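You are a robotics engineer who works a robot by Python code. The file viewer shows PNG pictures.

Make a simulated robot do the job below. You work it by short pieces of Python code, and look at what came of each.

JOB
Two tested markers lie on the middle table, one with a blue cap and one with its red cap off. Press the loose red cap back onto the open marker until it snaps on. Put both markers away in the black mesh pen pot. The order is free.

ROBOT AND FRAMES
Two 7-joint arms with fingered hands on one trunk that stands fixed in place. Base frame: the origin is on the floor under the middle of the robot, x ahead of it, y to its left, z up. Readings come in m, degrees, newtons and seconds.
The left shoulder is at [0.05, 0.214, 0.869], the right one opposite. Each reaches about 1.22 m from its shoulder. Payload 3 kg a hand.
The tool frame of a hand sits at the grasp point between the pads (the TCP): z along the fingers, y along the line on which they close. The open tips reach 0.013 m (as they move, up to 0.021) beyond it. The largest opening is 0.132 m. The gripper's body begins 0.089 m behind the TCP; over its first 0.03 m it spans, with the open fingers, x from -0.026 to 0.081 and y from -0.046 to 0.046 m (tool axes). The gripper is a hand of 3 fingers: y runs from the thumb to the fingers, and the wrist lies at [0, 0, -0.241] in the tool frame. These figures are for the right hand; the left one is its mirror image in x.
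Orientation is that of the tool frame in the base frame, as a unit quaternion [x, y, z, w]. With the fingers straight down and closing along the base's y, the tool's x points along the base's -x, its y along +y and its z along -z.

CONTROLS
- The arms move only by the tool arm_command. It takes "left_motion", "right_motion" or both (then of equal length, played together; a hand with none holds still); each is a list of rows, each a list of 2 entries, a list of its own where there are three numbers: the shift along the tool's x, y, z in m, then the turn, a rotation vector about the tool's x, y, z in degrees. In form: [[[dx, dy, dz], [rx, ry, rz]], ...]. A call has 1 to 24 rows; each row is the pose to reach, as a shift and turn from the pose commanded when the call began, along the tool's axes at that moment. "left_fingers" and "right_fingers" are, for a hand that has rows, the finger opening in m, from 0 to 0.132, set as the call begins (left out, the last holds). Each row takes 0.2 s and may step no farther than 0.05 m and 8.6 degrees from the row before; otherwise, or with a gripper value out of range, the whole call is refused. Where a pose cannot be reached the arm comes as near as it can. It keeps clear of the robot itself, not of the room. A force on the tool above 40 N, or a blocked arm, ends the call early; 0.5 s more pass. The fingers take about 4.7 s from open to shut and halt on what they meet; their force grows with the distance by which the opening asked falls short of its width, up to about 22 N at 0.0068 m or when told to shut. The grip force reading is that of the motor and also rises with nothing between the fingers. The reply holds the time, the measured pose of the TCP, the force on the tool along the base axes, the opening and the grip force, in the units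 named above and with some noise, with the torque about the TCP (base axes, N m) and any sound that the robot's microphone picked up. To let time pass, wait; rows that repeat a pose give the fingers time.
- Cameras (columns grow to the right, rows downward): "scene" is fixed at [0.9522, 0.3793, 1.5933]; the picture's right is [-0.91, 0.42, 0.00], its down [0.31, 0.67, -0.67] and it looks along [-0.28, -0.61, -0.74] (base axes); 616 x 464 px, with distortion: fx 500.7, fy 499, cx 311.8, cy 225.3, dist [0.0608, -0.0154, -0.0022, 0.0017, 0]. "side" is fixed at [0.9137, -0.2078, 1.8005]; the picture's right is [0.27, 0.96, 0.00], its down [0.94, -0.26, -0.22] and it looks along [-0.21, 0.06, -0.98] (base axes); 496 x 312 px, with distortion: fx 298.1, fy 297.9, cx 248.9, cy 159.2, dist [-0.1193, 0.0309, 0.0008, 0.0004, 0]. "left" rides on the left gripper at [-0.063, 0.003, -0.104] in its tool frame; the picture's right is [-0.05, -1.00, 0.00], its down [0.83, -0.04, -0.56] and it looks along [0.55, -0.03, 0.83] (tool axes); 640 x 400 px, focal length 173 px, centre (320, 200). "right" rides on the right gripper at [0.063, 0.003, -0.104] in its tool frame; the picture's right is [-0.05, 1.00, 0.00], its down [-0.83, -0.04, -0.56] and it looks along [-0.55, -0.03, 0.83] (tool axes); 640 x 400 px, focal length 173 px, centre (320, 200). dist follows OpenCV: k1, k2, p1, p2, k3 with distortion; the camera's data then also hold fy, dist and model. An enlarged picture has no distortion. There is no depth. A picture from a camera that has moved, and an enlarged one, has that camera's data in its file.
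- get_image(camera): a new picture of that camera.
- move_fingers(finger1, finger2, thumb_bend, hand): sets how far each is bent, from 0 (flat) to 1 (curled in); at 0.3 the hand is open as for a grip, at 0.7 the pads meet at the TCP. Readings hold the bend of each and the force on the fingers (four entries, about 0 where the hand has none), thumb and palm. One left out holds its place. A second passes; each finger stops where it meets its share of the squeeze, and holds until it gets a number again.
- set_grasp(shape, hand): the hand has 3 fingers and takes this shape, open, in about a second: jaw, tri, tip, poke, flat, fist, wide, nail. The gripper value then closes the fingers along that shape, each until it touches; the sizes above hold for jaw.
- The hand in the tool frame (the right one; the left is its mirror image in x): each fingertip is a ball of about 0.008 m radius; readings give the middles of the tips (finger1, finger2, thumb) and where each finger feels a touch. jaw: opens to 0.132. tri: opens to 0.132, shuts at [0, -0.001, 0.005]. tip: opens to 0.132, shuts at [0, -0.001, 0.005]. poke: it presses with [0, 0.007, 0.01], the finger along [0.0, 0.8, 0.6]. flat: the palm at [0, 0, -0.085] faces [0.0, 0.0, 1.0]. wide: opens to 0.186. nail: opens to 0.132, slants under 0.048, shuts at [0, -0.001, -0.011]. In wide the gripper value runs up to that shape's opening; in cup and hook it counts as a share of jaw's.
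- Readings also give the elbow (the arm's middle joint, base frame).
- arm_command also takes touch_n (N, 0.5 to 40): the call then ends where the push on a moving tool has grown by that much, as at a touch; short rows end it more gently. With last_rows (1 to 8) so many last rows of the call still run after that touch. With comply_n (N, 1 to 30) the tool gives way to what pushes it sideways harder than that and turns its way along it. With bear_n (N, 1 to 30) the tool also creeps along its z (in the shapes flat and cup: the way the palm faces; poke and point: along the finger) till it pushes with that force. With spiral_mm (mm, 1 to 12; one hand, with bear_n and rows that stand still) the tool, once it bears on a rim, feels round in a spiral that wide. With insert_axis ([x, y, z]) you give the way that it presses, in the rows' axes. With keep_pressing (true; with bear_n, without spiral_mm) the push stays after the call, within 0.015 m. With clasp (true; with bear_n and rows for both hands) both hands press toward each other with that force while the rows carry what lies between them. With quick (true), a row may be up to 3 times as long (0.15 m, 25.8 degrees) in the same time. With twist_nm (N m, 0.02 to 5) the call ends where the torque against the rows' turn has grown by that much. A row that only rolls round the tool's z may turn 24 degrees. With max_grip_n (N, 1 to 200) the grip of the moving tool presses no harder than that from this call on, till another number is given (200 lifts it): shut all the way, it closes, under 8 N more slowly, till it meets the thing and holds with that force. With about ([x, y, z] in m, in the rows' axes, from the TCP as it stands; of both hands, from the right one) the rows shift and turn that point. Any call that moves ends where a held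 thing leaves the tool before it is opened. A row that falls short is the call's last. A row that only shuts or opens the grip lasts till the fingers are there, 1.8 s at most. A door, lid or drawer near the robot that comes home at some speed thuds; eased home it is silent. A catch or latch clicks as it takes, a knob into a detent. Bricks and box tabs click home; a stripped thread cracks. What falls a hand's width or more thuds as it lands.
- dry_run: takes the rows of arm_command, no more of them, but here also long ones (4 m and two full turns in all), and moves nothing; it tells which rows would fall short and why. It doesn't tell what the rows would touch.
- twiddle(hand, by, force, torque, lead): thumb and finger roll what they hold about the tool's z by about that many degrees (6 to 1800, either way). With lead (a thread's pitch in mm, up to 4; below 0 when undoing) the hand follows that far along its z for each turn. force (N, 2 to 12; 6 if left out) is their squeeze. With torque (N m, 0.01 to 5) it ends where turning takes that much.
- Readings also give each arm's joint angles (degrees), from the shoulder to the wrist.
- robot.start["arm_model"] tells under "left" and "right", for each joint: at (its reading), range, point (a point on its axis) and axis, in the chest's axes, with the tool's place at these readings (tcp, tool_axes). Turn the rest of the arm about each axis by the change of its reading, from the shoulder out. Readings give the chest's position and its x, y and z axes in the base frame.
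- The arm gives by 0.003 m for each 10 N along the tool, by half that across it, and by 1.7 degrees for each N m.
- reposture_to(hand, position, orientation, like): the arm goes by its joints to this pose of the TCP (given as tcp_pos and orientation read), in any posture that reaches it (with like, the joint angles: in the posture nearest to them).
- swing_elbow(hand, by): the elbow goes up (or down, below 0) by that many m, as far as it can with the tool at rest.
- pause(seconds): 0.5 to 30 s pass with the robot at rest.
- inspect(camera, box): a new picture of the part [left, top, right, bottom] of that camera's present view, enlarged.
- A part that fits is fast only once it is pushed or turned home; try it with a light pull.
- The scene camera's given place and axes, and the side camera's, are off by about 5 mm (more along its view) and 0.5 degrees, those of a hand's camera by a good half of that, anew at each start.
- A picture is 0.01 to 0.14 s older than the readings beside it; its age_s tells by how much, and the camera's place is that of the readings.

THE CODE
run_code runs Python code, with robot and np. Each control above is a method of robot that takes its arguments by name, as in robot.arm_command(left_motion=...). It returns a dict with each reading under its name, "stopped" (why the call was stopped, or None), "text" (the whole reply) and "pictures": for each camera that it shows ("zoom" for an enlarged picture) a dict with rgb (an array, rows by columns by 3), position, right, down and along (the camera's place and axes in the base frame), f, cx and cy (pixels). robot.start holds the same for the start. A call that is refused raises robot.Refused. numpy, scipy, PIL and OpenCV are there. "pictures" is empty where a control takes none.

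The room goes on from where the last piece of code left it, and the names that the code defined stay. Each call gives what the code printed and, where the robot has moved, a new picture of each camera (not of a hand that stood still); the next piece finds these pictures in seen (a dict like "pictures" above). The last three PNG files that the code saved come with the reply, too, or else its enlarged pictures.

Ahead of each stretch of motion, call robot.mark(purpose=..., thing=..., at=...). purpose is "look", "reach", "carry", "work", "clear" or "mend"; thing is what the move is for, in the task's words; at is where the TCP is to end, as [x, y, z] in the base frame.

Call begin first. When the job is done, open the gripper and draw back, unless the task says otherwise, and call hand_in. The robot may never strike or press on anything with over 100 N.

Request:
begin()

```text
The code runs in /workdir/runs/start0.
t: 0.0
left_tcp_pos: [0.6249, 0.0822, 1.0777]
left_orientation: [0.097, 0.995, 0.0, 0.0]
left_contact_force: [-0.1, 0.2, 0.0]
left_wrist_torque: [0.0, 0.02, -0.01]
left_opening: 0.1321
left_gripper_force: 0.0
left_shape: jaw
left_bend: [0.3, 0.3, 0.3]
left_finger forces: [0.0, 0.0, 0.0, 0.0, 0.0, 0.0]
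left_fingertips: [[-0.0118, 0.0728, 0.0048], [0.012, 0.0745, 0.0042], [-0.0003, -0.0753, 0.0038]]
left_joint angles: [-11.6, 10.0, -0.8, 14.3, 1.4, 30.9, 91.3]
left_elbow: [0.3853, 0.1378, 1.4116]
right_tcp_pos: [0.4531, -0.2788, 1.1543]
right_orientation: [0.097, 0.995, 0.001, 0.0]
right_contact_force: [-0.7, -0.4, 0.3]
right_wrist_torque: [-0.01, -0.03, 0.02]
right_opening: 0.132
right_gripper_force: 0.0
right_shape: jaw
right_bend: [0.3, 0.3, 0.3]
right_finger forces: [0.0, 0.0, 0.0, 0.0, 0.0, 0.1]
right_fingertips: [[0.0119, 0.0742, 0.0043], [-0.0123, 0.0744, 0.0046], [-0.0002, -0.0753, 0.0037]]
right_joint angles: [9.9, 0.7, -0.5, 21.2, 1.1, 31.1, -88.7]
right_elbow: [0.2116, -0.2367, 1.4887]
chest position: [-0.0, 0.0002, 0.9532]
chest axes: [[1.0, 0.0, 0.0], [0.0, 1.0, 0.0], [0.0, 0.0, 1.0]]
at 0 s; pictures: scene, right, left, side
```

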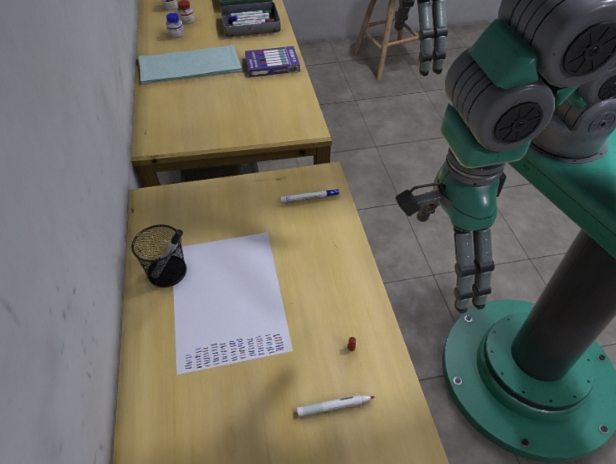

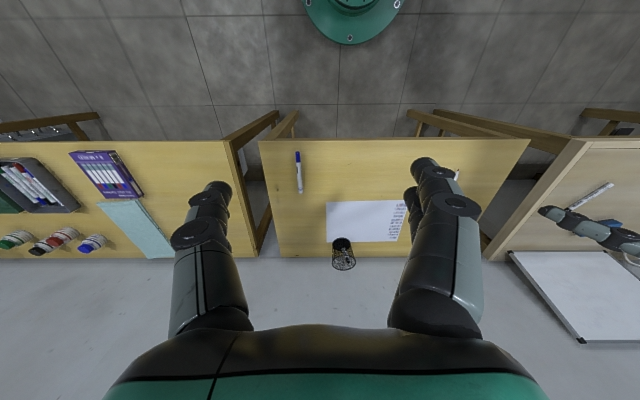

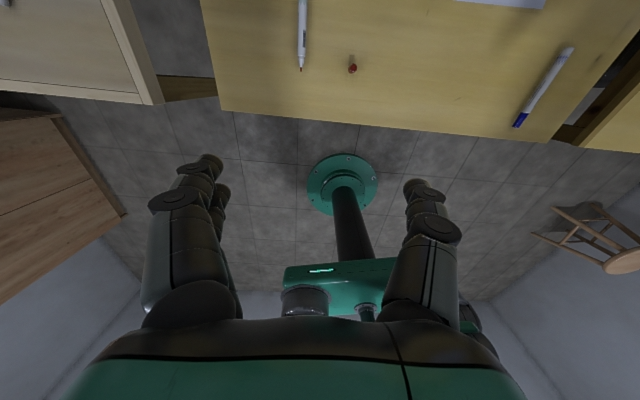

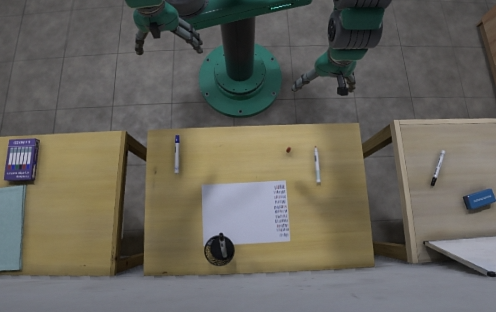

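```python
import json
from PIL import Image
s=robot.start
print(s.keys())
for k,v in s['pictures'].items():
    print(k,{a:(b if a!='rgb' else b.shape) for a,b in v.items()})
print(json.dumps(s['arm_model'],default=str))
z1=robot.inspect(camera='scene',box=[280,320,400,430])
z2=robot.inspect(camera='scene',box=[115,205,215,300])
z3=robot.inspect(camera='scene',box=[270,165,355,225])
print(z1['text'])
print({a:(b if a!='rgb' else b.shape) for a,b in z1['pictures']['zoom'].items()})
```

```text
dict_keys(['stopped', 'text', 't', 'left_tcp_pos', 'left_orientation', 'left_contact_force', 'left_wrist_torque', 'left_opening', 'left_gripper_force', 'left_shape', 'left_bend', 'left_finger forces', 'left_fingertips', 'left_joint angles', 'left_elbow', 'right_tcp_pos', 'right_orientation', 'right_contact_force', 'right_wrist_torque', 'right_opening', 'right_gripper_force', 'right_shape', 'right_bend', 'right_finger forces', 'right_fingertips', 'right_joint angles', 'right_elbow', 'chest position', 'chest axes', 'pictures', 'arm_model'])
scene {'position': array([0.9522, 0.3793, 1.5933]), 'right': array([-0.9069,  0.4214,  0.    ]), 'down': array([ 0.3134,  0.6744, -0.6685]), 'along': array([-0.2817, -0.6063, -0.7437]), 'f': 500.7, 'cx': 311.8, 'cy': 225.3, 'fy': 499.0, 'dist': array([ 0.0608, -0.0154, -0.0022,  0.0017,  0.    ]), 'model': 'radial', 'age_s': 0.091, 'rgb': (464, 616, 3)}
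right {'position': array([ 0.3937, -0.2637,  1.2585]), 'right': array([ 2.443e-01,  9.697e-01, -4.000e-04]), 'down': array([ 0.8065, -0.203 ,  0.5553]), 'along': array([ 0.5384, -0.136 , -0.8316]), 'f': 173.1, 'cx': 320.0, 'cy': 200.0, 'age_s': 0.093, 'rgb': (400, 640, 3)}
left {'position': array([0.6872, 0.0741, 1.1823]), 'right': array([-1.428e-01, -9.898e-01, -9.000e-04]), 'down': array([-0.8229,  0.1181,  0.5557]), 'along': array([-0.55  ,  0.0801, -0.8314]), 'f': 173.1, 'cx': 320.0, 'cy': 200.0, 'age_s': 0.109, 'rgb': (400, 640, 3)}
side {'position': array([ 0.9137, -0.2078,  1.8005]), 'right': array([0.2691, 0.9631, 0.    ]), 'down': array([ 0.9404, -0.2628, -0.2158]), 'along': array([-0.2078,  0.0581, -0.9764]), 'f': 298.1, 'cx': 248.9, 'cy': 159.2, 'fy': 297.9, 'dist': array([-0.1193,  0.0309,  0.0008,  0.0004,  0.    ]), 'model': 'radial', 'age_s': 0.108, 'rgb': (312, 496, 3)}
{"left": {"at": [-11.64, 10.0, -0.79, 14.29, 1.37, 30.95, 91.32], "range": [[-141.0, 141.0], [-24.0, 37.0], [-36.0, 36.0], [-17.0, 37.0], [-164.0, 164.0], [-39.0, 39.0], [-172.0, 172.0]], "point": [[0.05, 0.2137, -0.085], [0.0883, 0.2059, 0.1458], [0.1622, 0.1896, 0.277], [0.3838, 0.1363, 0.4586], [0.4577, 0.1199, 0.4623], [0.6247, 0.0828, 0.3649], [0.6247, 0.0828, 0.3049]], "axis": [[0.0, 0.0, 1.0], [0.6054, 2.9383, 0.0], [-1.6965, 0.3496, 0.9998], [0.861, 3.9051, 0.0956], [-0.9751, 0.2162, -0.0493], [0.6494, 2.9289, 0.0001], [0.0002, -0.0001, 1.0]], "slides": [false, false, false, false, false, false, false], "tcp": [0.6247, 0.0829, 0.1235], "tool_axes": [[-0.981, 0.1939, 0.0002], [0.1939, 0.981, 0.0], [-0.0002, 0.0001, -1.0]]}, "right": {"at": [9.95, 0.68, -0.55, 21.16, 1.1, 31.11, -88.67], "range": [[-141.0, 141.0], [-24.0, 37.0], [-36.0, 36.0], [-17.0, 37.0], [-164.0, 164.0], [-39.0,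 39.0], [-172.0, 172.0]], "point": [[0.05, -0.2138, -0.085], [0.0527, -0.2142, 0.1515], [0.0581, -0.2144, 0.3029], [0.211, -0.2367, 0.5338], [0.2855, -0.2496, 0.5382], [0.4545, -0.2789, 0.4418], [0.4545, -0.2789, 0.3818]], "axis": [[0.0, 0.0, -1.0], [0.5182, 2.9549, 0.0], [1.9687, -0.3452, -0.0711], [0.6881, 3.9396, -0.0763], [0.9836, -0.1707, 0.0581], [0.5129, 2.9558, 0.0004], [-0.0001, 0.0001, -1.0]], "slides": [false, false, false, false, false, false, false], "tcp": [0.4545, -0.2789, 0.2005], "tool_axes": [[-0.9811, 0.1937, 0.0001], [0.1937, 0.9811, 0.0001], [-0.0001, 0.0001, -1.0]]}}
4.23 times; it has an f, cx and cy of its own
{'position': array([0.9522, 0.3793, 1.5933]), 'right': array([-0.9069,  0.4214,  0.    ]), 'down': array([ 0.3134,  0.6744, -0.6685]), 'along': array([-0.2817, -0.6063, -0.7437]), 'f': 2118.9, 'cx': 189.4, 'cy': -401.1, 'age_s': 0.091, 'rgb': (462, 616, 3)}
at 0 s; pictures: 002_zoom.png, 003_zoom.png, 004_zoom.png
```

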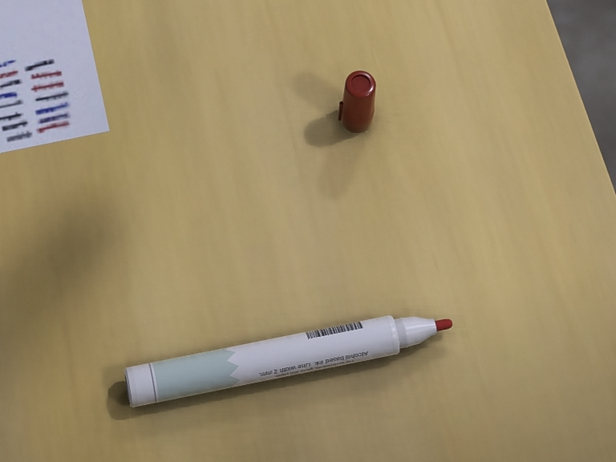

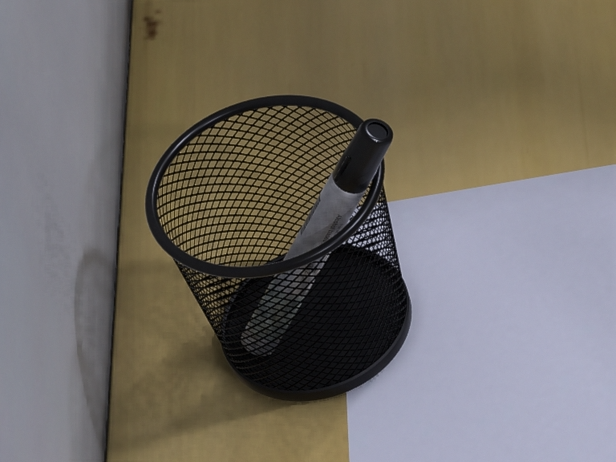

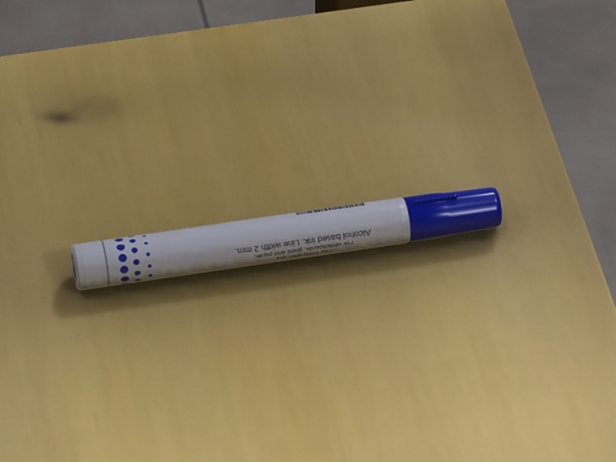

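```python
Z={}
Z['s_red']=z1['pictures']['zoom'];Z['s_pot']=z2['pictures']['zoom'];Z['s_blue']=z3['pictures']['zoom']
def zoom(name,cam,box):
    r=robot.inspect(camera=cam,box=box); Z[name]=r['pictures']['zoom']; return Z[name]
zoom('s_cap','scene',[326,323,378,362])
zoom('l_red','left',[270,0,398,80])
zoom('d_red','side',[265,135,348,188])
for k in Z: print(k,Z[k]['f'],Z[k]['cx'],Z[k]['cy'],Z[k]['rgb'].shape)
```

```text
s_red 2118.9 189.4 -401.1 (462, 616, 3)
s_pot 2432.4 1017.2 98.4 (462, 616, 3)
s_blue 3632.0 303.1 451.2 (462, 616, 3)
s_cap 5933.8 -166.4 -1159.5 (462, 616, 3)
l_red 865.4 250.0 1000.0 (400, 640, 3)
d_red 1728.5 -90.2 142.3 (312, 496, 3)
at 0 s; pictures: 005_zoom.png, 006_zoom.png, 007_zoom.png
```

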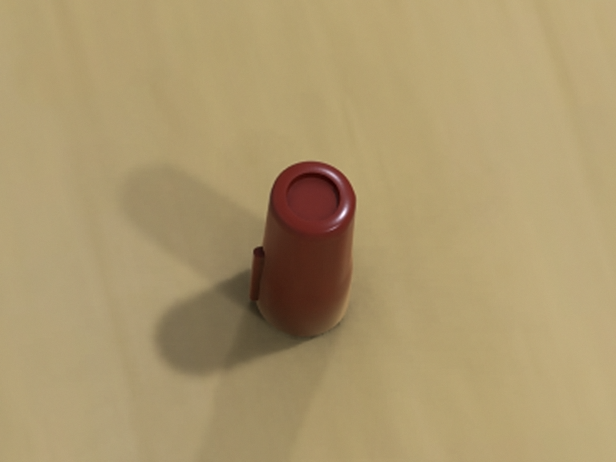

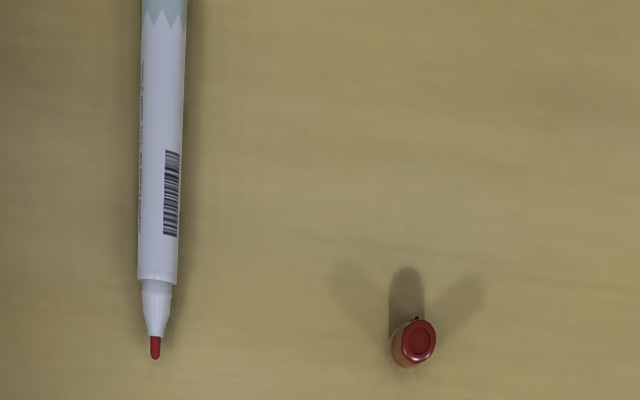

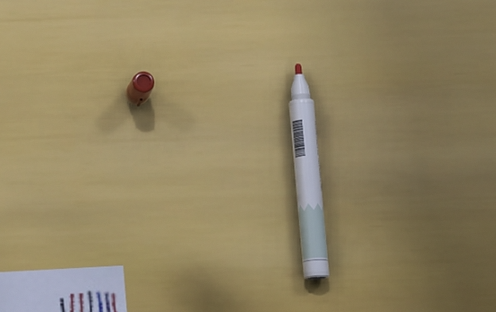

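```python
zoom('d_pot','side',[178,222,261,275])
zoom('d_blue','side',[136,128,219,181])
zoom('r_pot','right',[290,215,397,282])
```

```text
at 0 s; pictures: 008_zoom.png, 009_zoom.png, 010_zoom.png
```

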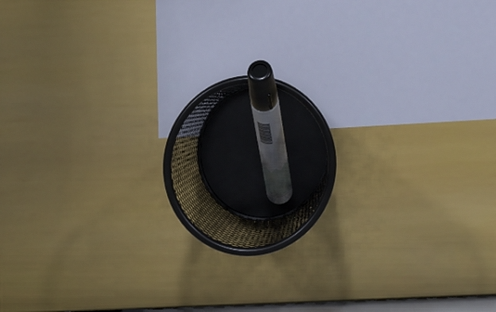

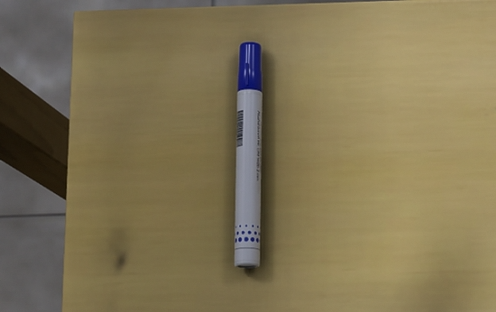

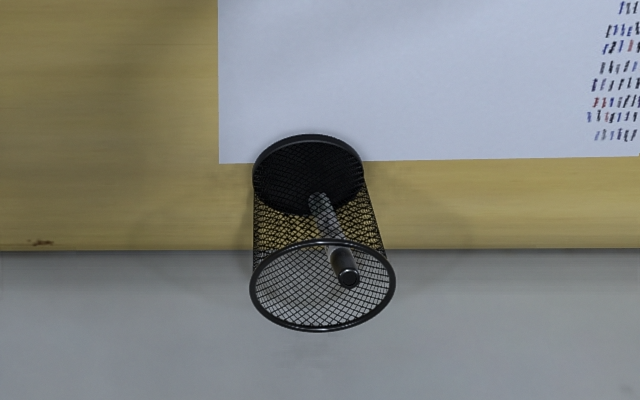

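```python
zoom('r_blue','right',[245,138,352,205])
zoom('l_blue','left',[470,40,620,134])
zoom('r_red','right',[400,145,507,212])
```

```text
at 0 s; pictures: 011_zoom.png, 012_zoom.png, 013_zoom.png
```

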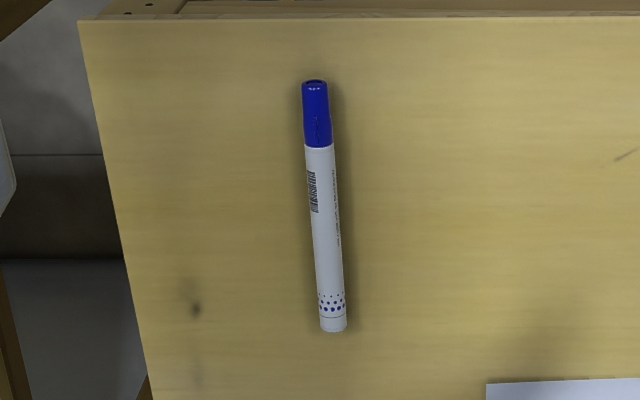

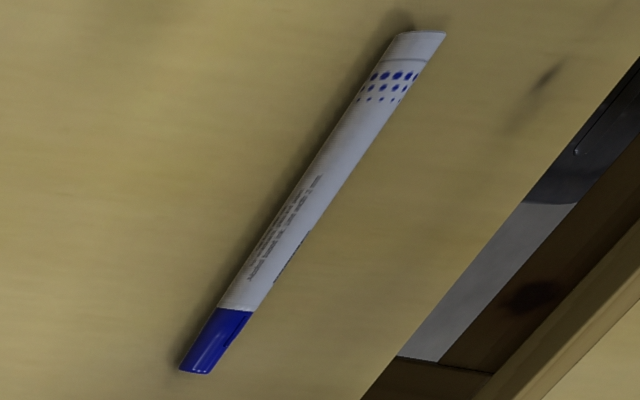

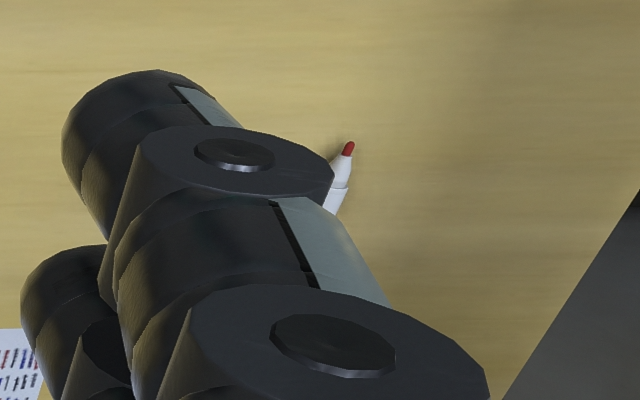

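```python
from scipy.spatial.transform import Rotation as Rot, Slerp
import cv2
np.set_printoptions(precision=4,suppress=True,linewidth=150)
def ray(p,u,v):
    if 'dist' in p:
        K=np.array([[p['f'],0,p['cx']],[0,p.get('fy',p['f']),p['cy']],[0,0,1]])
        x,y=cv2.undistortPoints(np.array([[[u,v]]],float),K,np.array(p['dist']))[0,0]
    else:
        x=(u-p['cx'])/p['f']; y=(v-p['cy'])/p['f']
    d=np.array(p['along'])+x*np.array(p['right'])+y*np.array(p['down'])
    return np.array(p['position']),d/np.linalg.norm(d)
def proj(p,X):
    d=np.array(X)-p['position']; z=d@p['along']
    x,y=d@p['right']/z,d@p['down']/z
    if 'dist' in p:
        k1,k2,p1,p2,k3=p['dist']; r2=x*x+y*y; k=1+k1*r2+k2*r2*r2
        x,y=x*k+2*p1*x*y+p2*(r2+2*x*x),y*k+p1*(r2+2*y*y)+2*p2*x*y
    return np.array([p['cx']+p['f']*x,p['cy']+p.get('fy',p['f'])*y]).T
def tri(obs):
    A=np.zeros((3,3));b=np.zeros(3);rs=[]
    for p,u,v in obs:
        if isinstance(p,str): p=Z[p]
        o,d=ray(p,u,v);M=np.eye(3)-np.outer(d,d);A+=M;b+=M@o;rs.append((o,M))
    X=np.linalg.solve(A,b)
    return X,[round(float(np.linalg.norm(M@(X-o)))*1000,1) for o,M in rs]
def onz(p,u,v,z):
    if isinstance(p,str): p=Z[p]
    o,d=ray(p,u,v);return o+d*(z-o[2])/d[2]
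OBS={
'redtip':[('s_red',452,323),('l_red',155,359),('d_red',298,64),('r_red',352,141)],
'captop':[('s_cap',313,197),('l_red',420,340),('d_red',143.5,81.5)],
'redend':[('s_red',129,387),('d_red',316,277)],
'redshoulder':[('s_red',396,335),('l_red',157,281),('d_red',301.5,100)],
'bluetop':[('s_blue',499,206),('d_blue',250,43),('r_blue',314.5,82),('l_blue',194,372)],
'blueend':[('s_blue',75,268),('d_blue',247,266),('r_blue',333.5,329),('l_blue',421,32)],
'blacktop':[('s_pot',377,131),('d_pot',260,70),('r_pot',349,279)],
'rim':[('s_pot',266,185),('d_pot',250,165),('r_pot',323,285)],
'papercorner':[('d_pot',159,138),('r_pot',219,163)],
'papercorner2':[('s_red',108,131),('d_red',123,265.5)],
'tablecorner':[('d_blue',74,12),('r_blue',77,19)],
}
for k,o in OBS.items(): print(k,*tri(o))
```

```text
redtip [0.7094 0.1031 0.7589] [3.6, 6.5, 2.3, 2.6]
captop [0.6996 0.0038 0.7839] [3.3, 6.4, 4.2]
redend [0.8369 0.0696 0.7575] [2.0, 2.0]
redshoulder [0.7327 0.0984 0.7645] [2.3, 5.0, 4.4]
bluetop [ 0.5352 -0.3706  0.7552] [5.1, 5.1, 3.2, 7.3]
blueend [ 0.6736 -0.4038  0.7548] [5.6, 4.7, 2.8, 7.8]
blacktop [ 0.9169 -0.2952  0.8762] [1.7, 2.3, 1.6]
rim [ 0.9637 -0.3156  0.8439] [2.3, 3.3, 2.5]
papercorner [ 0.9418 -0.3755  0.7468] [2.4, 2.4]
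papercorner2 [ 0.7982 -0.04    0.7499] [1.6, 1.6]
tablecorner [ 0.4811 -0.4757  0.7494] [4.4, 4.4]
at 0 s; pictures: none, as the robot has not moved
```

```python
from PIL import ImageDraw
def pose(r,h): return np.array(r[h+'_tcp_pos']),Rot.from_quat(r[h+'_orientation'])
def tips(r,h):
    p,R=pose(r,h); return p+R.apply(np.array(r[h+'_fingertips']))
def zoom_at(name,cam,X,k=6,base=None):
    p=base if base is not None else (s['pictures'][cam] if cam in('scene','side') else robot.get_image(camera=cam)['pictures'][cam])
    u,v=proj(p,X);H,W=p['rgb'].shape[:2];w,h=W/k/2,H/k/2
    u=min(max(u,w),W-w);v=min(max(v,h),H-h)
    return zoom(name,cam,[int(round(u-w)),int(round(v-h)),int(round(u+w)),int(round(v+h))])
def draw(p,balls=(),lines=(),fn=None,sc=1):
    im=Image.fromarray(p['rgb']); 
    if sc!=1: im=im.resize((im.width*sc,im.height*sc),Image.LANCZOS)
    d=ImageDraw.Draw(im)
    for X,r in balls:
        u,v=(proj(p,X)+.5)*sc-.5;rr=sc*r*p['f']/((X-p['position'])@p['along'])
        d.ellipse([u-rr,v-rr,u+rr,v+rr],outline=(255,0,255))
    for L in lines:
        d.line([tuple((proj(p,X)+.5)*sc-.5) for X in L],fill=(0,255,0))
    if fn: im.save(fn)
    return im
ims=[]
for cam in('scene','side'):
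  for h in('left','right'):
    T=tips(s,h)
    p=zoom_at(cam+h,cam,T.mean(0),k=5)
    ims.append(draw(p,[(t,0.008) for t in T]))
def sheet(ims,fn,cols=2):
    w=max(i.width for i in ims);h=max(i.height for i in ims)
    S=Image.new('RGB',(w*cols,h*((len(ims)+cols-1)//cols)))
    for i,m in enumerate(ims): S.paste(m,((i%cols)*w,(i//cols)*h))
    S.save(fn)
sheet(ims,'a.png')
draw(s['pictures']['scene'],sc=2,fn='b.png');draw(s['pictures']['side'],sc=3,fn='c.png');
```

```text
at 0 s; pictures: a.png, b.png, c.png
```

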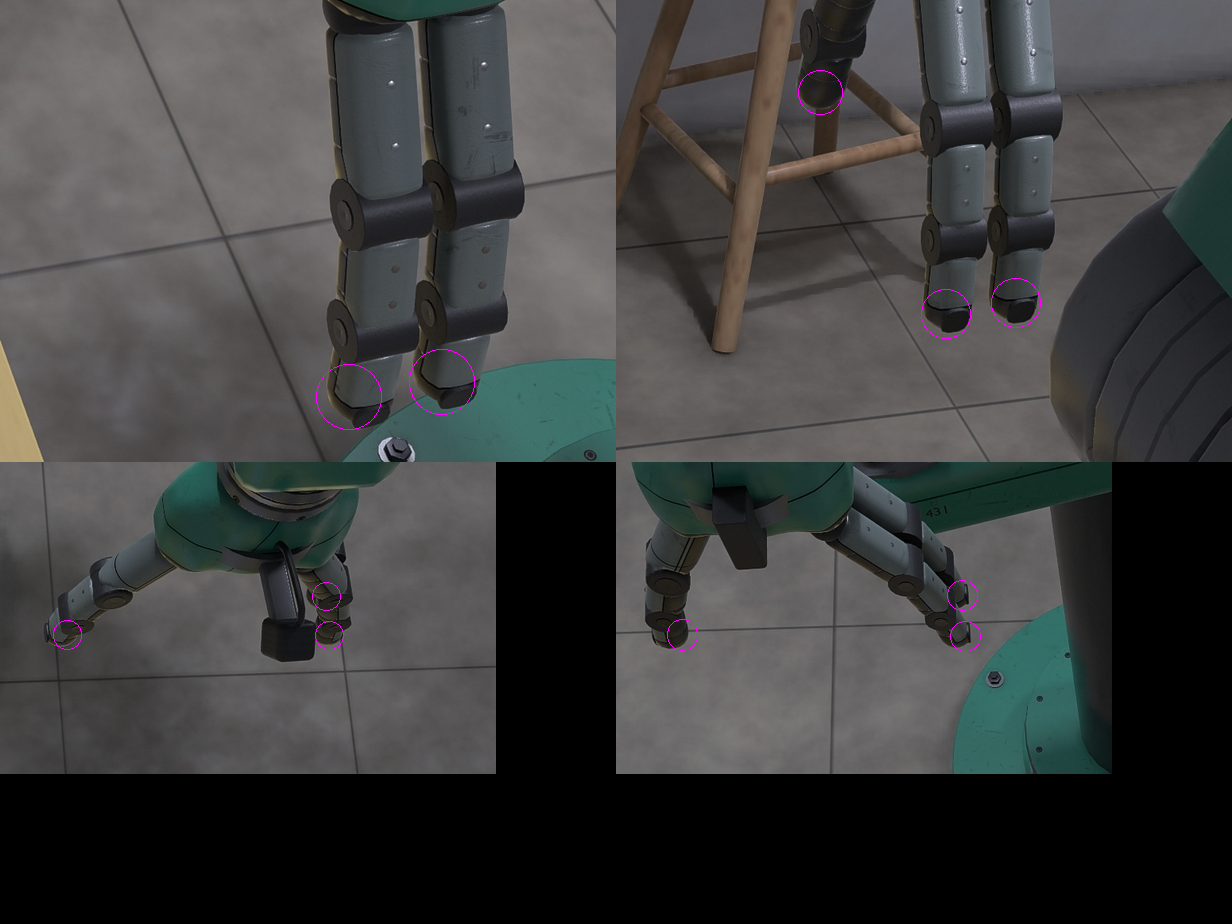

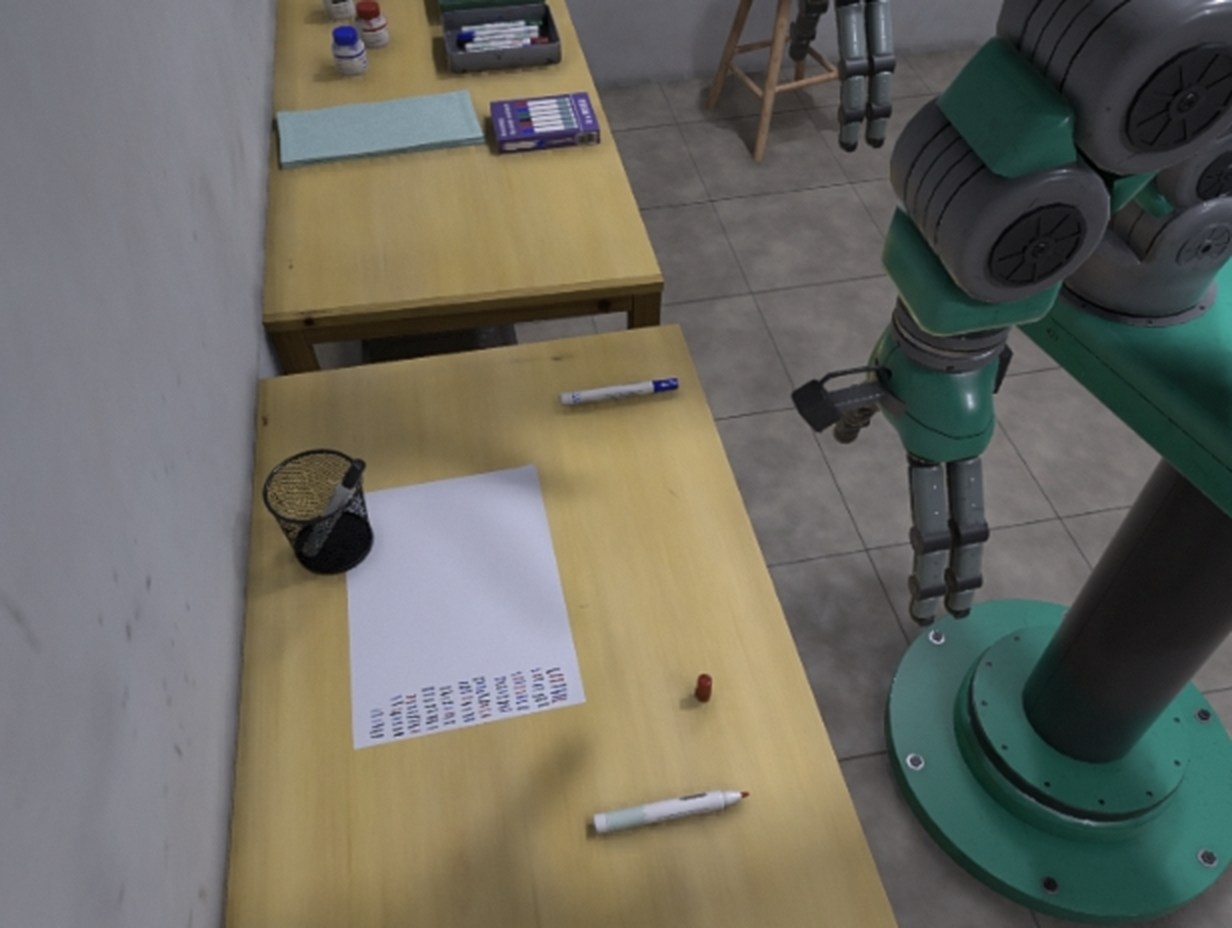

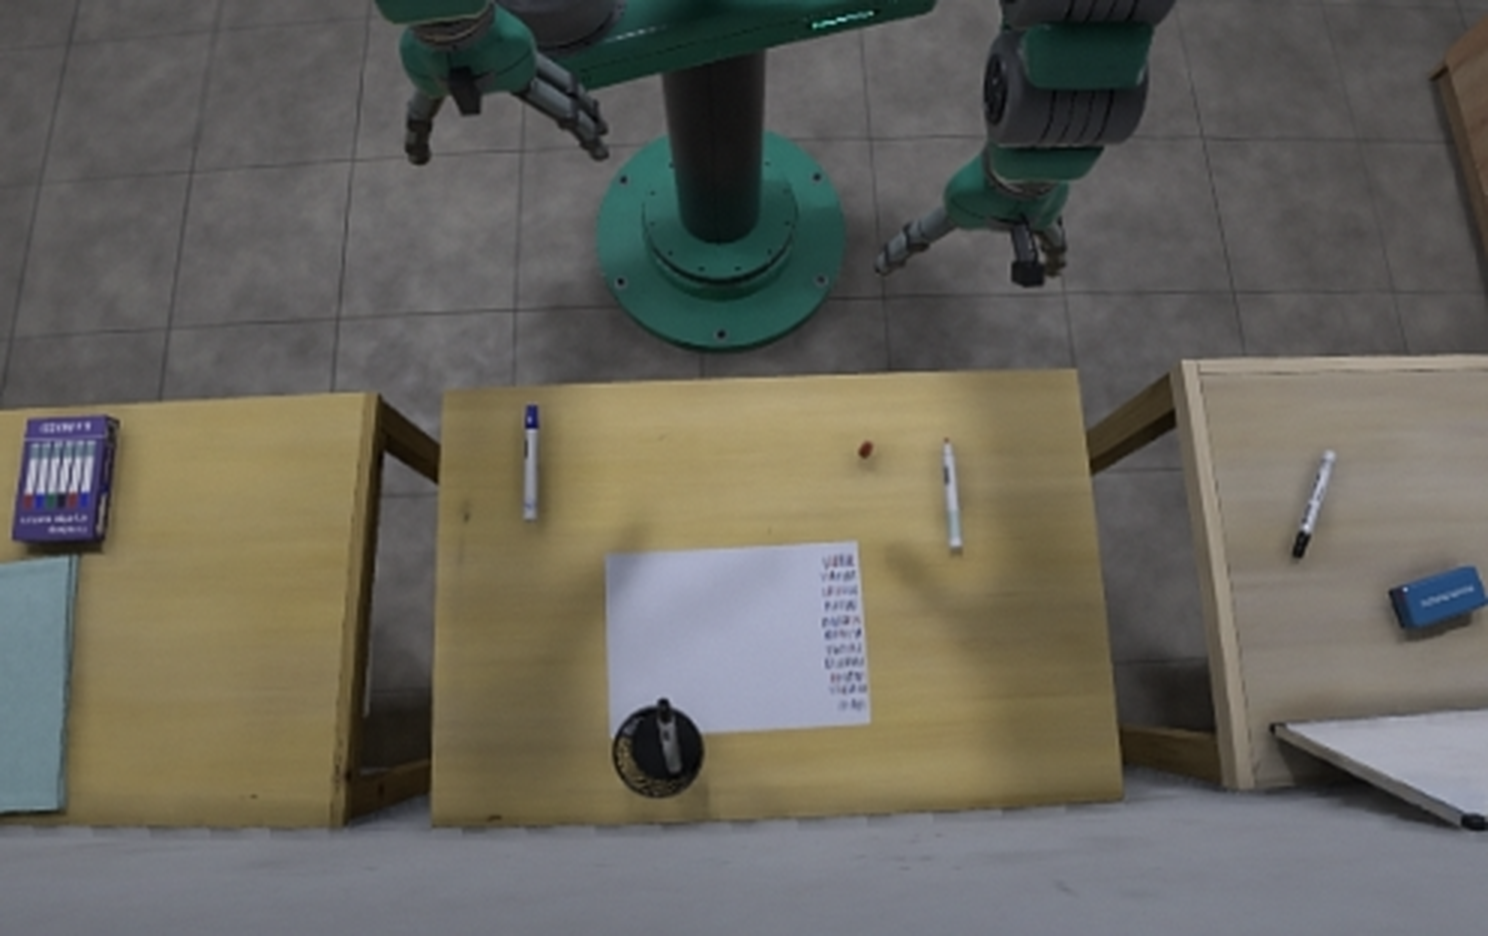

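```python
P0=s['pictures']
sd=P0['side']
F={'pA':onz(sd,606/3,554/3,.749),'pB':onz(sd,857/3,541/3,.749),'pC':onz(sd,870/3,723/3,.749),
'tA':onz(sd,444/3,391/3,.749),'tB':onz(sd,1077/3,369/3,.749),'knot':onz(sd,466/3,517/3,.749),
'b0':onz(sd,721/3,334/3,.03),'b1':onz(sd,821/3,280/3,.03),'b5':onz(sd,620/3,282/3,.03)}
print(F)
print('far',onz(sd,431/3,827/3,.749),onz(sd,1123/3,801/3,.749))
CR={}
for gi,grp in enumerate([['pA','pB','pC'],['tA','tB','knot'],['b0','b1','b5']]):
  ims=[]
  for k in grp:
    for cam in('scene','side','left','right'):
        u,v=proj(P0[cam],F[k]);H,W=P0[cam]['rgb'].shape[:2]
        if not(0<u<W and 0<v<H): ims.append(Image.new('RGB',(300,300)));continue
        p=zoom_at(k+cam,cam,F[k],base=P0[cam]);u,v=proj(p,F[k]);u0,v0=int(u)-50,int(v)-50
        CR[k+cam]=(u0,v0)
        im=Image.fromarray(p['rgb']).crop((u0,v0,u0+100,v0+100)).resize((300,300),Image.LANCZOS)
        ImageDraw.Draw(im).text((3,3),k+cam,fill=(255,0,0));ims.append(im)
  sheet(ims,f'g{gi}.png',4)
```

```text
{'pA': array([ 0.7344, -0.331 ,  0.749 ]), 'pB': array([ 0.7995, -0.0398,  0.749 ]), 'pC': array([ 1.0057, -0.0867,  0.749 ]), 'tA': array([ 0.4811, -0.4798,  0.749 ]), 'tB': array([0.6667, 0.2935, 0.749 ]), 'knot': array([ 0.6456, -0.4847,  0.749 ]), 'b0': array([ 0.2232, -0.0711,  0.03  ]), 'b1': array([0.1609, 0.1682, 0.03  ]), 'b5': array([ 0.0484, -0.2488,  0.03  ])}
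far [ 0.9866 -0.6027  0.749 ] [1.1742 0.1696 0.749 ]
at 0 s; pictures: g0.png, g1.png, g2.png
```

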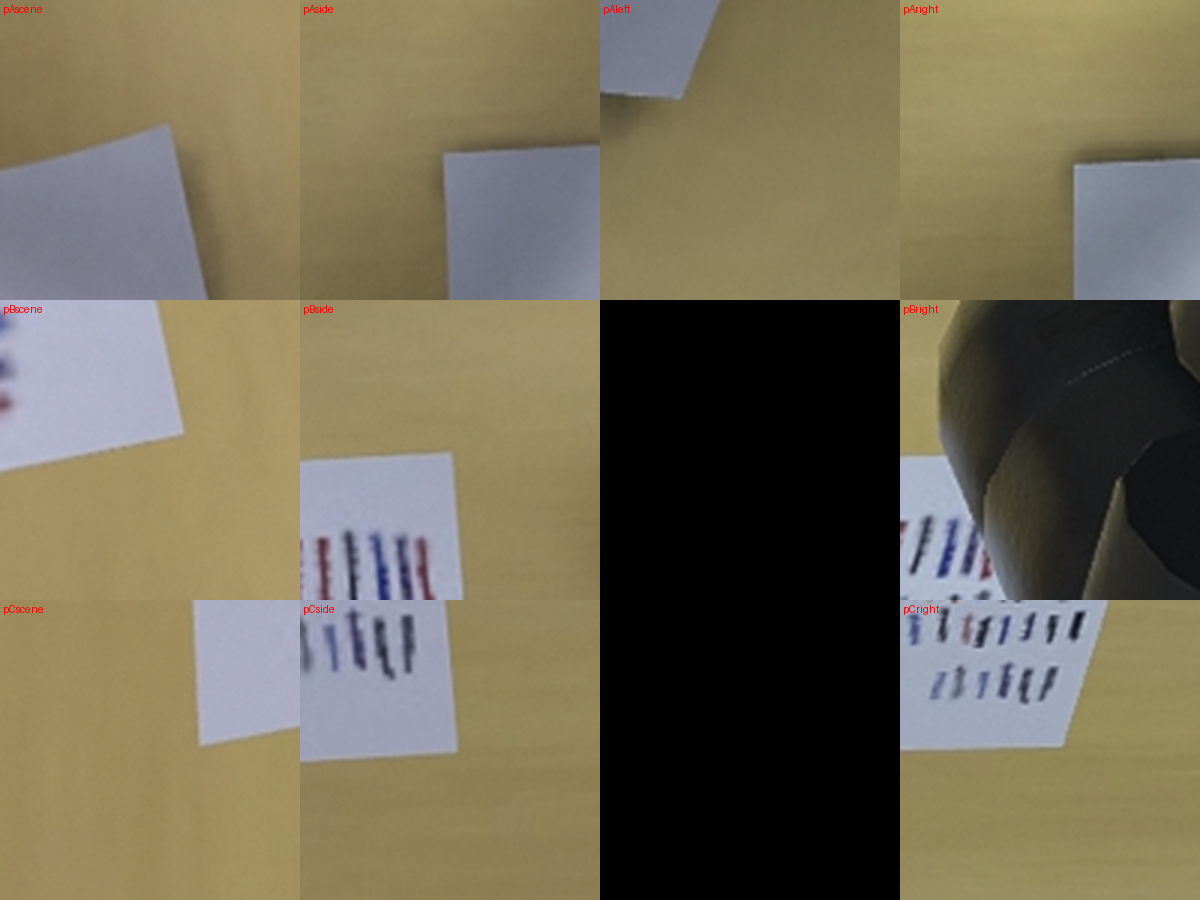

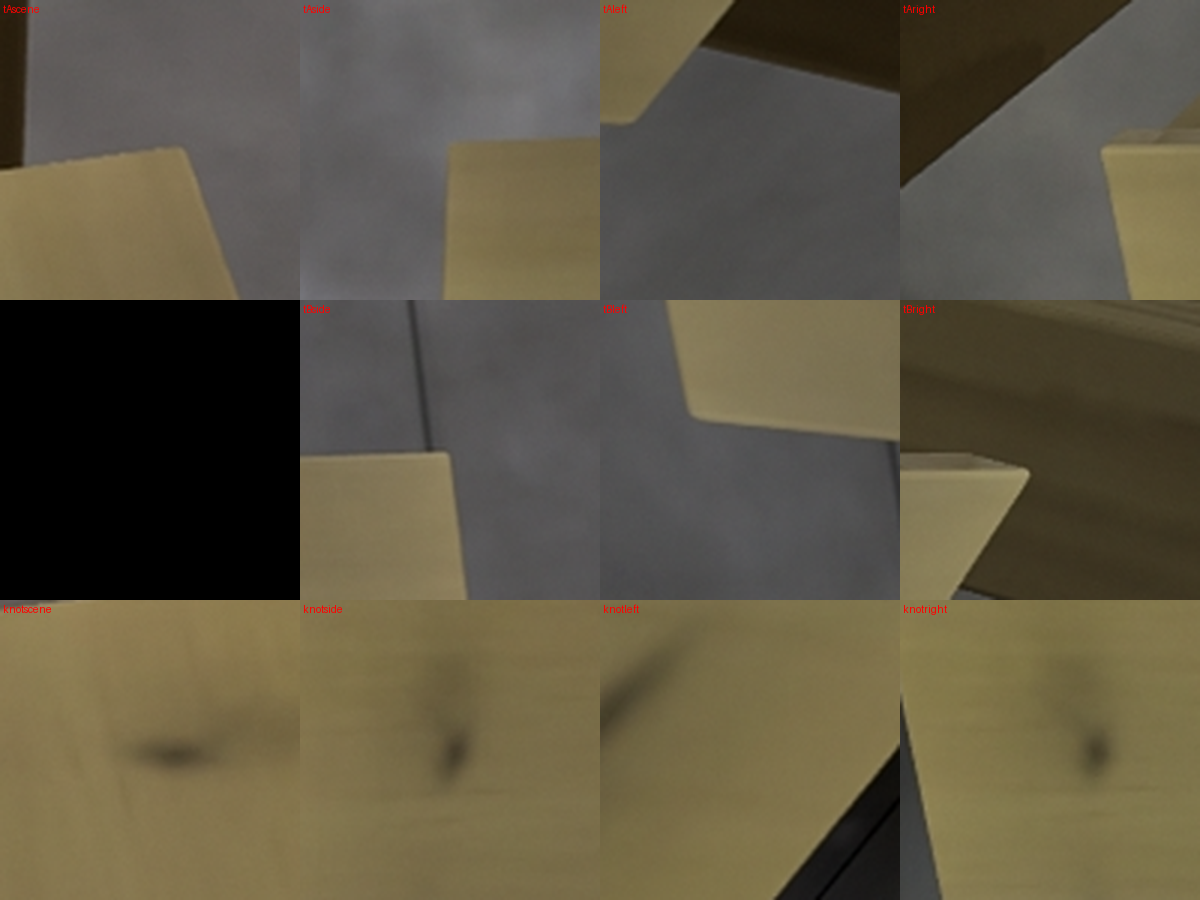

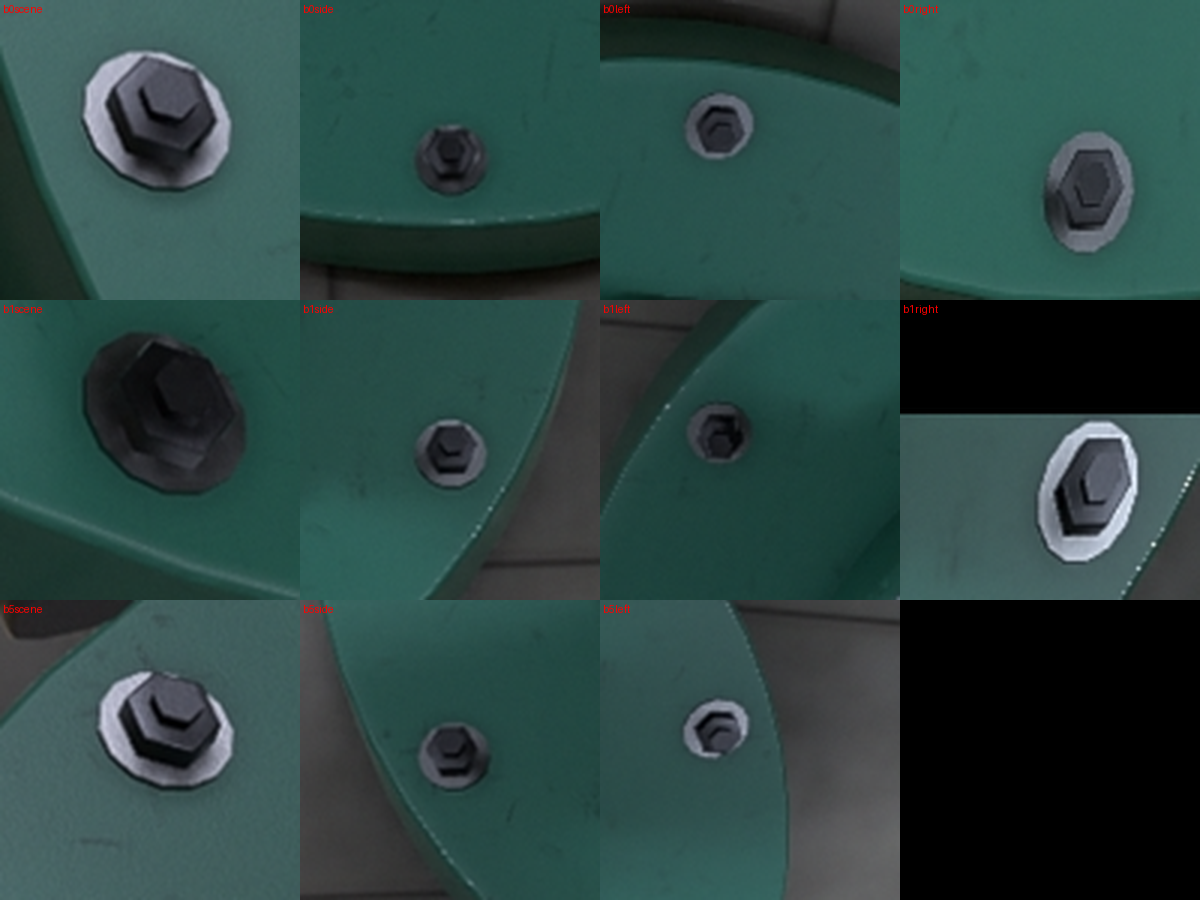

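```python
from scipy.optimize import least_squares
pk={'pAscene':(169,123),'pAside':(443,154),'pAleft':(682,99),'pAright':(1074,164),
'pBscene':(184,433),'pBside':(451,453),'pCscene':(199,746),'pCside':(458,752),'pCright':(1063,746),
'tAscene':(184,146),'tAside':(449,143),'tAleft':(634,125),'tAright':(1100,146),
'tBside':(449,451),'tBleft':(690,417),'tBright':(1033,469),
'knotscene':(175,755),'knotside':(455,755),'knotright':(1096,752),
'b0scene':(157,120),'b0side':(451,159),'b0left':(719,126),'b0right':(1089,192),
'b1scene':(164,412),'b1side':(451,454),'b1left':(719,433),'b1right':(1087,491),
'b5scene':(166,730),'b5side':(454,756),'b5left':(716,729)}
for k,(u,v) in pk.items():
    for cam in('scene','side','left','right'):
        if k.endswith(cam): n=k[:-len(cam)]
    u0,v0=CR[k]
    OBS.setdefault(n,[]).append((k,u0+(u%300+.5)/3-.5,v0+(v%300+.5)/3-.5))
OBS.pop('tablecorner')
def camof(p):
    for c in P0:
        if np.linalg.norm(P0[c]['position']-p['position'])<0.02: return c
for k in Z: Z[k]['cam']=camof(Z[k])
print([(k,Z[k]['position'],Z[k]['along']) for k in Z if Z[k]['cam']=='left'])
TL,TR=tips(s,'left'),tips(s,'right')
print([proj(Z['sceneleft'],t) for t in TL],[proj(Z['sceneright'],t) for t in TR],[proj(Z['sideleft'],t) for t in TL],[proj(Z['sideright'],t) for t in TR])
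KN=[(TL[0],'sceneleft',359,392),(TL[1],'sceneleft',445,376),(TR[0],'sceneright',1015-616,300),(TR[1],'sceneright',947-616,309),(TR[2],'sceneright',822-616,89),
(TL[2],'sideleft',61,632-462),(TR[2],'sideright',669-616,633-462),(TR[1],'sideright',958-616,634-462),(TR[0],'sideright',956-616,594-462)]
cams=['scene','side','left','right']
def corr(p,c):
    B=np.array([p['right'],p['down'],p['along']]).T
    B2=B@Rot.from_rotvec(c[3:]).as_matrix()
    q=dict(p);q['position']=p['position']+B@c[:3];q['right'],q['down'],q['along']=B2.T
    return q
def BA(verbose=True):
    names=list(OBS);X0=np.array([tri(OBS[n])[0] for n in names])
    loose={'bluetop':2.5,'blueend':2.5,'redend':2.5,'redshoulder':3,'rim':3,'redtip':1.5}
    def res(x):
        C={c:x[6*i:6*i+6] for i,c in enumerate(cams)};X=x[25:].reshape(-1,3);r=[]
        for c in cams:
            k=1 if c in('scene','side') else .6
            r+=list(C[c][:3]/(k*np.array([.003,.003,.006])))+list(C[c][3:]/np.radians(.35*k))
        for n,Xn in zip(names,X):
            for k,u,v in OBS[n]:
                p=Z[k];dist=np.linalg.norm(Xn-p['position'])
                sg=np.hypot(loose.get(n,1),p['f']*(0.0003 if p['cam'] in('scene','side') else 0.0006)/dist)
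                r+=list((proj(corr(p,C[p['cam']]),Xn)-[u,v])/sg)
            if n in('knot','pB','pC'): r.append((Xn[2]-x[24])/.0007)
            if n in('tA','tB'): r.append((Xn[2]+.0005-x[24])/.001)
        for Xn,k,u,v in KN:
            p=Z[k];dist=np.linalg.norm(Xn-p['position'])
            r+=list((proj(corr(p,C[p['cam']]),Xn)-[u,v])/(p['f']*.0015/dist))
        return np.array(r)
    o=least_squares(res,np.r_[np.zeros(24),.75,X0.ravel()],x_scale=1e-3,loss='soft_l1')
    C={c:o.x[6*i:6*i+6] for i,c in enumerate(cams)};X=dict(zip(names,o.x[25:].reshape(-1,3)))
    if verbose:
        cov=np.linalg.inv(o.jac.T@o.jac)
        print('cost',o.cost,len(o.fun),'table',o.x[24],np.sqrt(cov[24,24]))
        for c in cams: print(c,C[c][:3]*1000,np.degrees(C[c][3:]))
        for n in names: print(n,X[n],tri([(corr(Z[k],C[Z[k]['cam']]),u,v) for k,u,v in OBS[n]])[1])
    return C,X,o.x[24]
C,X,ZT=BA()
```

```text
[('l_red', array([0.6872, 0.0741, 1.1823]), array([-0.55  ,  0.0801, -0.8314])), ('l_blue', array([0.6872, 0.0741, 1.1823]), array([-0.55  ,  0.0801, -0.8314])), ('pAleft', array([0.6872, 0.0741, 1.1823]), array([-0.55  ,  0.0801, -0.8314])), ('tAleft', array([0.6872, 0.0741, 1.1823]), array([-0.55  ,  0.0801, -0.8314])), ('tBleft', array([0.6872, 0.0741, 1.1823]), array([-0.55  ,  0.0801, -0.8314])), ('knotleft', array([0.6872, 0.0741, 1.1823]), array([-0.55  ,  0.0801, -0.8314])), ('b0left', array([0.6872, 0.0741, 1.1823]), array([-0.55  ,  0.0801, -0.8314])), ('b1left', array([0.6872, 0.0741, 1.1823]), array([-0.55  ,  0.0801, -0.8314])), ('b5left', array([0.6872, 0.0741, 1.1823]), array([-0.55  ,  0.0801, -0.8314]))]
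[array([348.7641, 397.1263]), array([441.6069, 381.8705]), array([164.5383, -44.1301])] [array([399.5751, 303.1948]), array([330.3506, 313.9044]), array([204.8734,  92.2265])] [array([329.2633, 173.554 ]), array([326.1816, 134.3875]), array([ 67.7749, 172.9236])] [array([346.8217, 133.6468]), array([349.2397, 174.3228]), array([ 66.725 , 173.0301])]
cost 10.400472007153596 167 table 0.7528345244412403 0.002170915408784274
scene [-1.1968 -1.1012 -2.7614] [-0.1787 -0.0359  0.2023]
side [-0.4252  0.3364  4.8042] [0.0528 0.2749 0.1236]
left [ 3.0191  4.2483 -3.5142] [-0.1314  0.2035  0.2155]
right [ 0.1278  0.9123 -5.3724] [-0.0845  0.0381 -0.0183]
redtip [0.71   0.104  0.7601] [0.2, 0.2, 0.4, 0.1]
captop [0.6999 0.0036 0.7838] [0.1, 0.1, 0.1]
redend [0.8392 0.0722 0.7602] [0.3, 0.3]
redshoulder [0.7331 0.0986 0.7606] [0.1, 0.2, 0.2]
bluetop [ 0.5361 -0.3676  0.7612] [0.4, 0.5, 0.2, 0.3]
blueend [ 0.6733 -0.4008  0.7605] [0.7, 0.3, 1.2, 0.8]
blacktop [ 0.918  -0.2923  0.8794] [0.2, 0.3, 0.4]
rim [ 0.9645 -0.3128  0.8475] [0.3, 0.4, 0.4]
papercorner [ 0.9402 -0.372   0.7525] [0.1, 0.1]
papercorner2 [ 0.8007 -0.0369  0.7532] [0.1, 0.1]
pA [ 0.7356 -0.3266  0.7564] [0.1, 0.1, 0.1, 0.1]
pB [ 0.8001 -0.037   0.7529] [0.0, 0.0]
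pC [ 1.0048 -0.0827  0.7528] [0.1, 0.1, 0.1]
tA [ 0.4813 -0.4723  0.7524] [0.1, 0.1, 0.2, 0.2]
tB [0.6684 0.2952 0.7521] [0.1, 0.1, 0.0]
knot [ 0.6472 -0.4765  0.7529] [0.2, 0.0, 0.2]
b0 [ 0.2363 -0.0645  0.0524] [0.2, 0.4, 0.1, 0.3]
b1 [0.1732 0.1717 0.0519] [0.2, 0.2, 0.1, 0.2]
b5 [ 0.0626 -0.2376  0.0515] [0.1, 0.0, 0.1]
at 0 s; pictures: none, as the robot has not moved
```

```python
def cz(k): return corr(Z[k],C[Z[k]['cam']])
def dd(k,a,b,z): return np.linalg.norm(onz(cz(k),*a,z)-onz(cz(k),*b,z))
print('red barrel',dd('l_red',(139,200),(180,200),.761),'neck',dd('l_red',(142,292),(171,292),.761))
print('blue barrel',dd('r_blue',(311,230),(339,228),.761), 'blue cap len',dd('d_blue',(250,43),(249.5,90),.761))
print('cap top',dd('s_cap',(271,199),(356,199),.783),'cap low',dd('s_cap',(257,300),(350,300),.753), onz(cz('s_cap'),303,298,.7525))
print('rim dia',dd('d_pot',(163,165),(337,165),.8475),'bottom',dd('d_pot',(197,152),(333,152),.755),onz(cz('d_pot'),265,152,.755))
print('black tail',tri([(cz('d_pot'),280,194),(cz('s_pot'),259,342)]))
for a,b in(('bluetop','blueend'),('redtip','redend')):
    d=X[a]-X[b];print(np.linalg.norm(d),np.degrees(np.arctan2(d[1],d[0])))
print('wall/table far edge',onz(cz('d_pot'),100,309,.7525),onz(cz('d_pot'),490,293,.7525))
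cmd={h:pose(s,h) for h in('left','right')}
def RZX(z,x):
    z=np.array(z,float);z/=np.linalg.norm(z);x=np.array(x,float);x=x-z*(x@z);x/=np.linalg.norm(x)
    return Rot.from_matrix(np.array([x,np.cross(z,x),z]).T)
def az(a,e=0):
    a,e=np.radians(a),np.radians(e);return np.array([np.cos(a)*np.cos(e),np.sin(a)*np.cos(e),np.sin(e)])
def rel(h,poses):
    p0,R0=cmd[h]
    return [[R0.inv().apply(np.array(p)-p0).tolist(),np.degrees((R0.inv()*R).as_rotvec()).tolist()] for p,R in poses]
def dry(h,poses,show=True):
    r=robot.dry_run(**{h+'_motion':rel(h,poses)})
    if show: print(r['text'])
    return r
DN=[0,0,-1]
r=dry('right',[([.9645,-.313,1.03],RZX(DN,az(166))),([.9645,-.313,.89],RZX(DN,az(166)))]);print(r.keys())
r=dry('right',[([.56,-.373,.77],RZX(DN,az(166))),([.6,-.373,.9],RZX(DN,az(166))),([.75,-.35,.97],RZX(az(0,-45),az(90))),([.9645,-.313,1.0],RZX(az(0,0),[0,0,1])),([.9645,-.313,.88],RZX(az(0,0),[0,0,1]))])
r=dry('right',[([.56,-.373,.77],RZX(DN,az(166))),([.6,-.373,.9],RZX(DN,az(166))),([.75,-.35,.97],RZX(az(0,-45),az(-90))),([.9645,-.313,1.0],RZX(az(0,0),[0,0,1])),([.9645,-.313,.88],RZX(az(0,0),[0,0,1]))])
r=dry('right',[([.56,-.373,.77],RZX(DN,az(166))),([.6,-.373,.9],RZX(DN,az(166))),([.9645,-.313,1.0],RZX(az(50,0),[0,0,1])),([.9645,-.313,.88],RZX(az(50,0),[0,0,1]))])
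```

```text
red barrel 0.015010786757154 neck 0.011106099658820206
blue barrel 0.015140764111696077 blue cap len 0.03063507144031526
cap top 0.012959753361884976 cap low 0.014519632673838512 [0.6998 0.0039 0.7525]
rim dia 0.0944784820321195 bottom 0.08118566546272447 [ 0.9653 -0.3126  0.755 ]
black tail (array([ 0.9897, -0.3096,  0.7597]), [0.9, 0.9])
0.14117197253583702 166.3886725958309
0.13312339080351818 166.1869077575273
wall/table far edge [ 1.0246 -0.4284  0.7525] [ 1.0785 -0.2057  0.7525]
right hand would fall short: row 1, 2 (row 1: joint 6 at its end (1 is at the shoulder); short by 0.229 m and 1.0 degrees; no clear posture reaches the last pose from here; it does with the tool turned by [-7.0, -29.0, 0.0] degrees about the base axes)
right fingertips at the last pose, as now bent (base frame): [[0.972, -0.239, 0.885], [0.995, -0.245, 0.885], [0.948, -0.387, 0.886]]
dict_keys(['stopped', 'text', 'right hand would fall short', 'right fingertips at the last pose, as now bent (base frame)', 'pictures'])
every row is in reach
right fingertips at the last pose, as now bent (base frame): [[0.971, -0.388, 0.892], [0.971, -0.388, 0.868], [0.97, -0.239, 0.88]]
every row is in reach
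right fingertips at the last pose, as now bent (base frame): [[0.971, -0.388, 0.892], [0.971, -0.388, 0.868], [0.97, -0.239, 0.88]]
right hand would fall short: row 3, 4 (row 3: joint 6 at its end (1 is at the shoulder); short by 0.196 m and 69.0 degrees; another posture of the arm reaches the last pose)
right fingertips at the last pose, as now bent (base frame): [[1.026, -0.358, 0.892], [1.026, -0.358, 0.868], [0.911, -0.263, 0.88]]
at 0 s; pictures: scene, side
```

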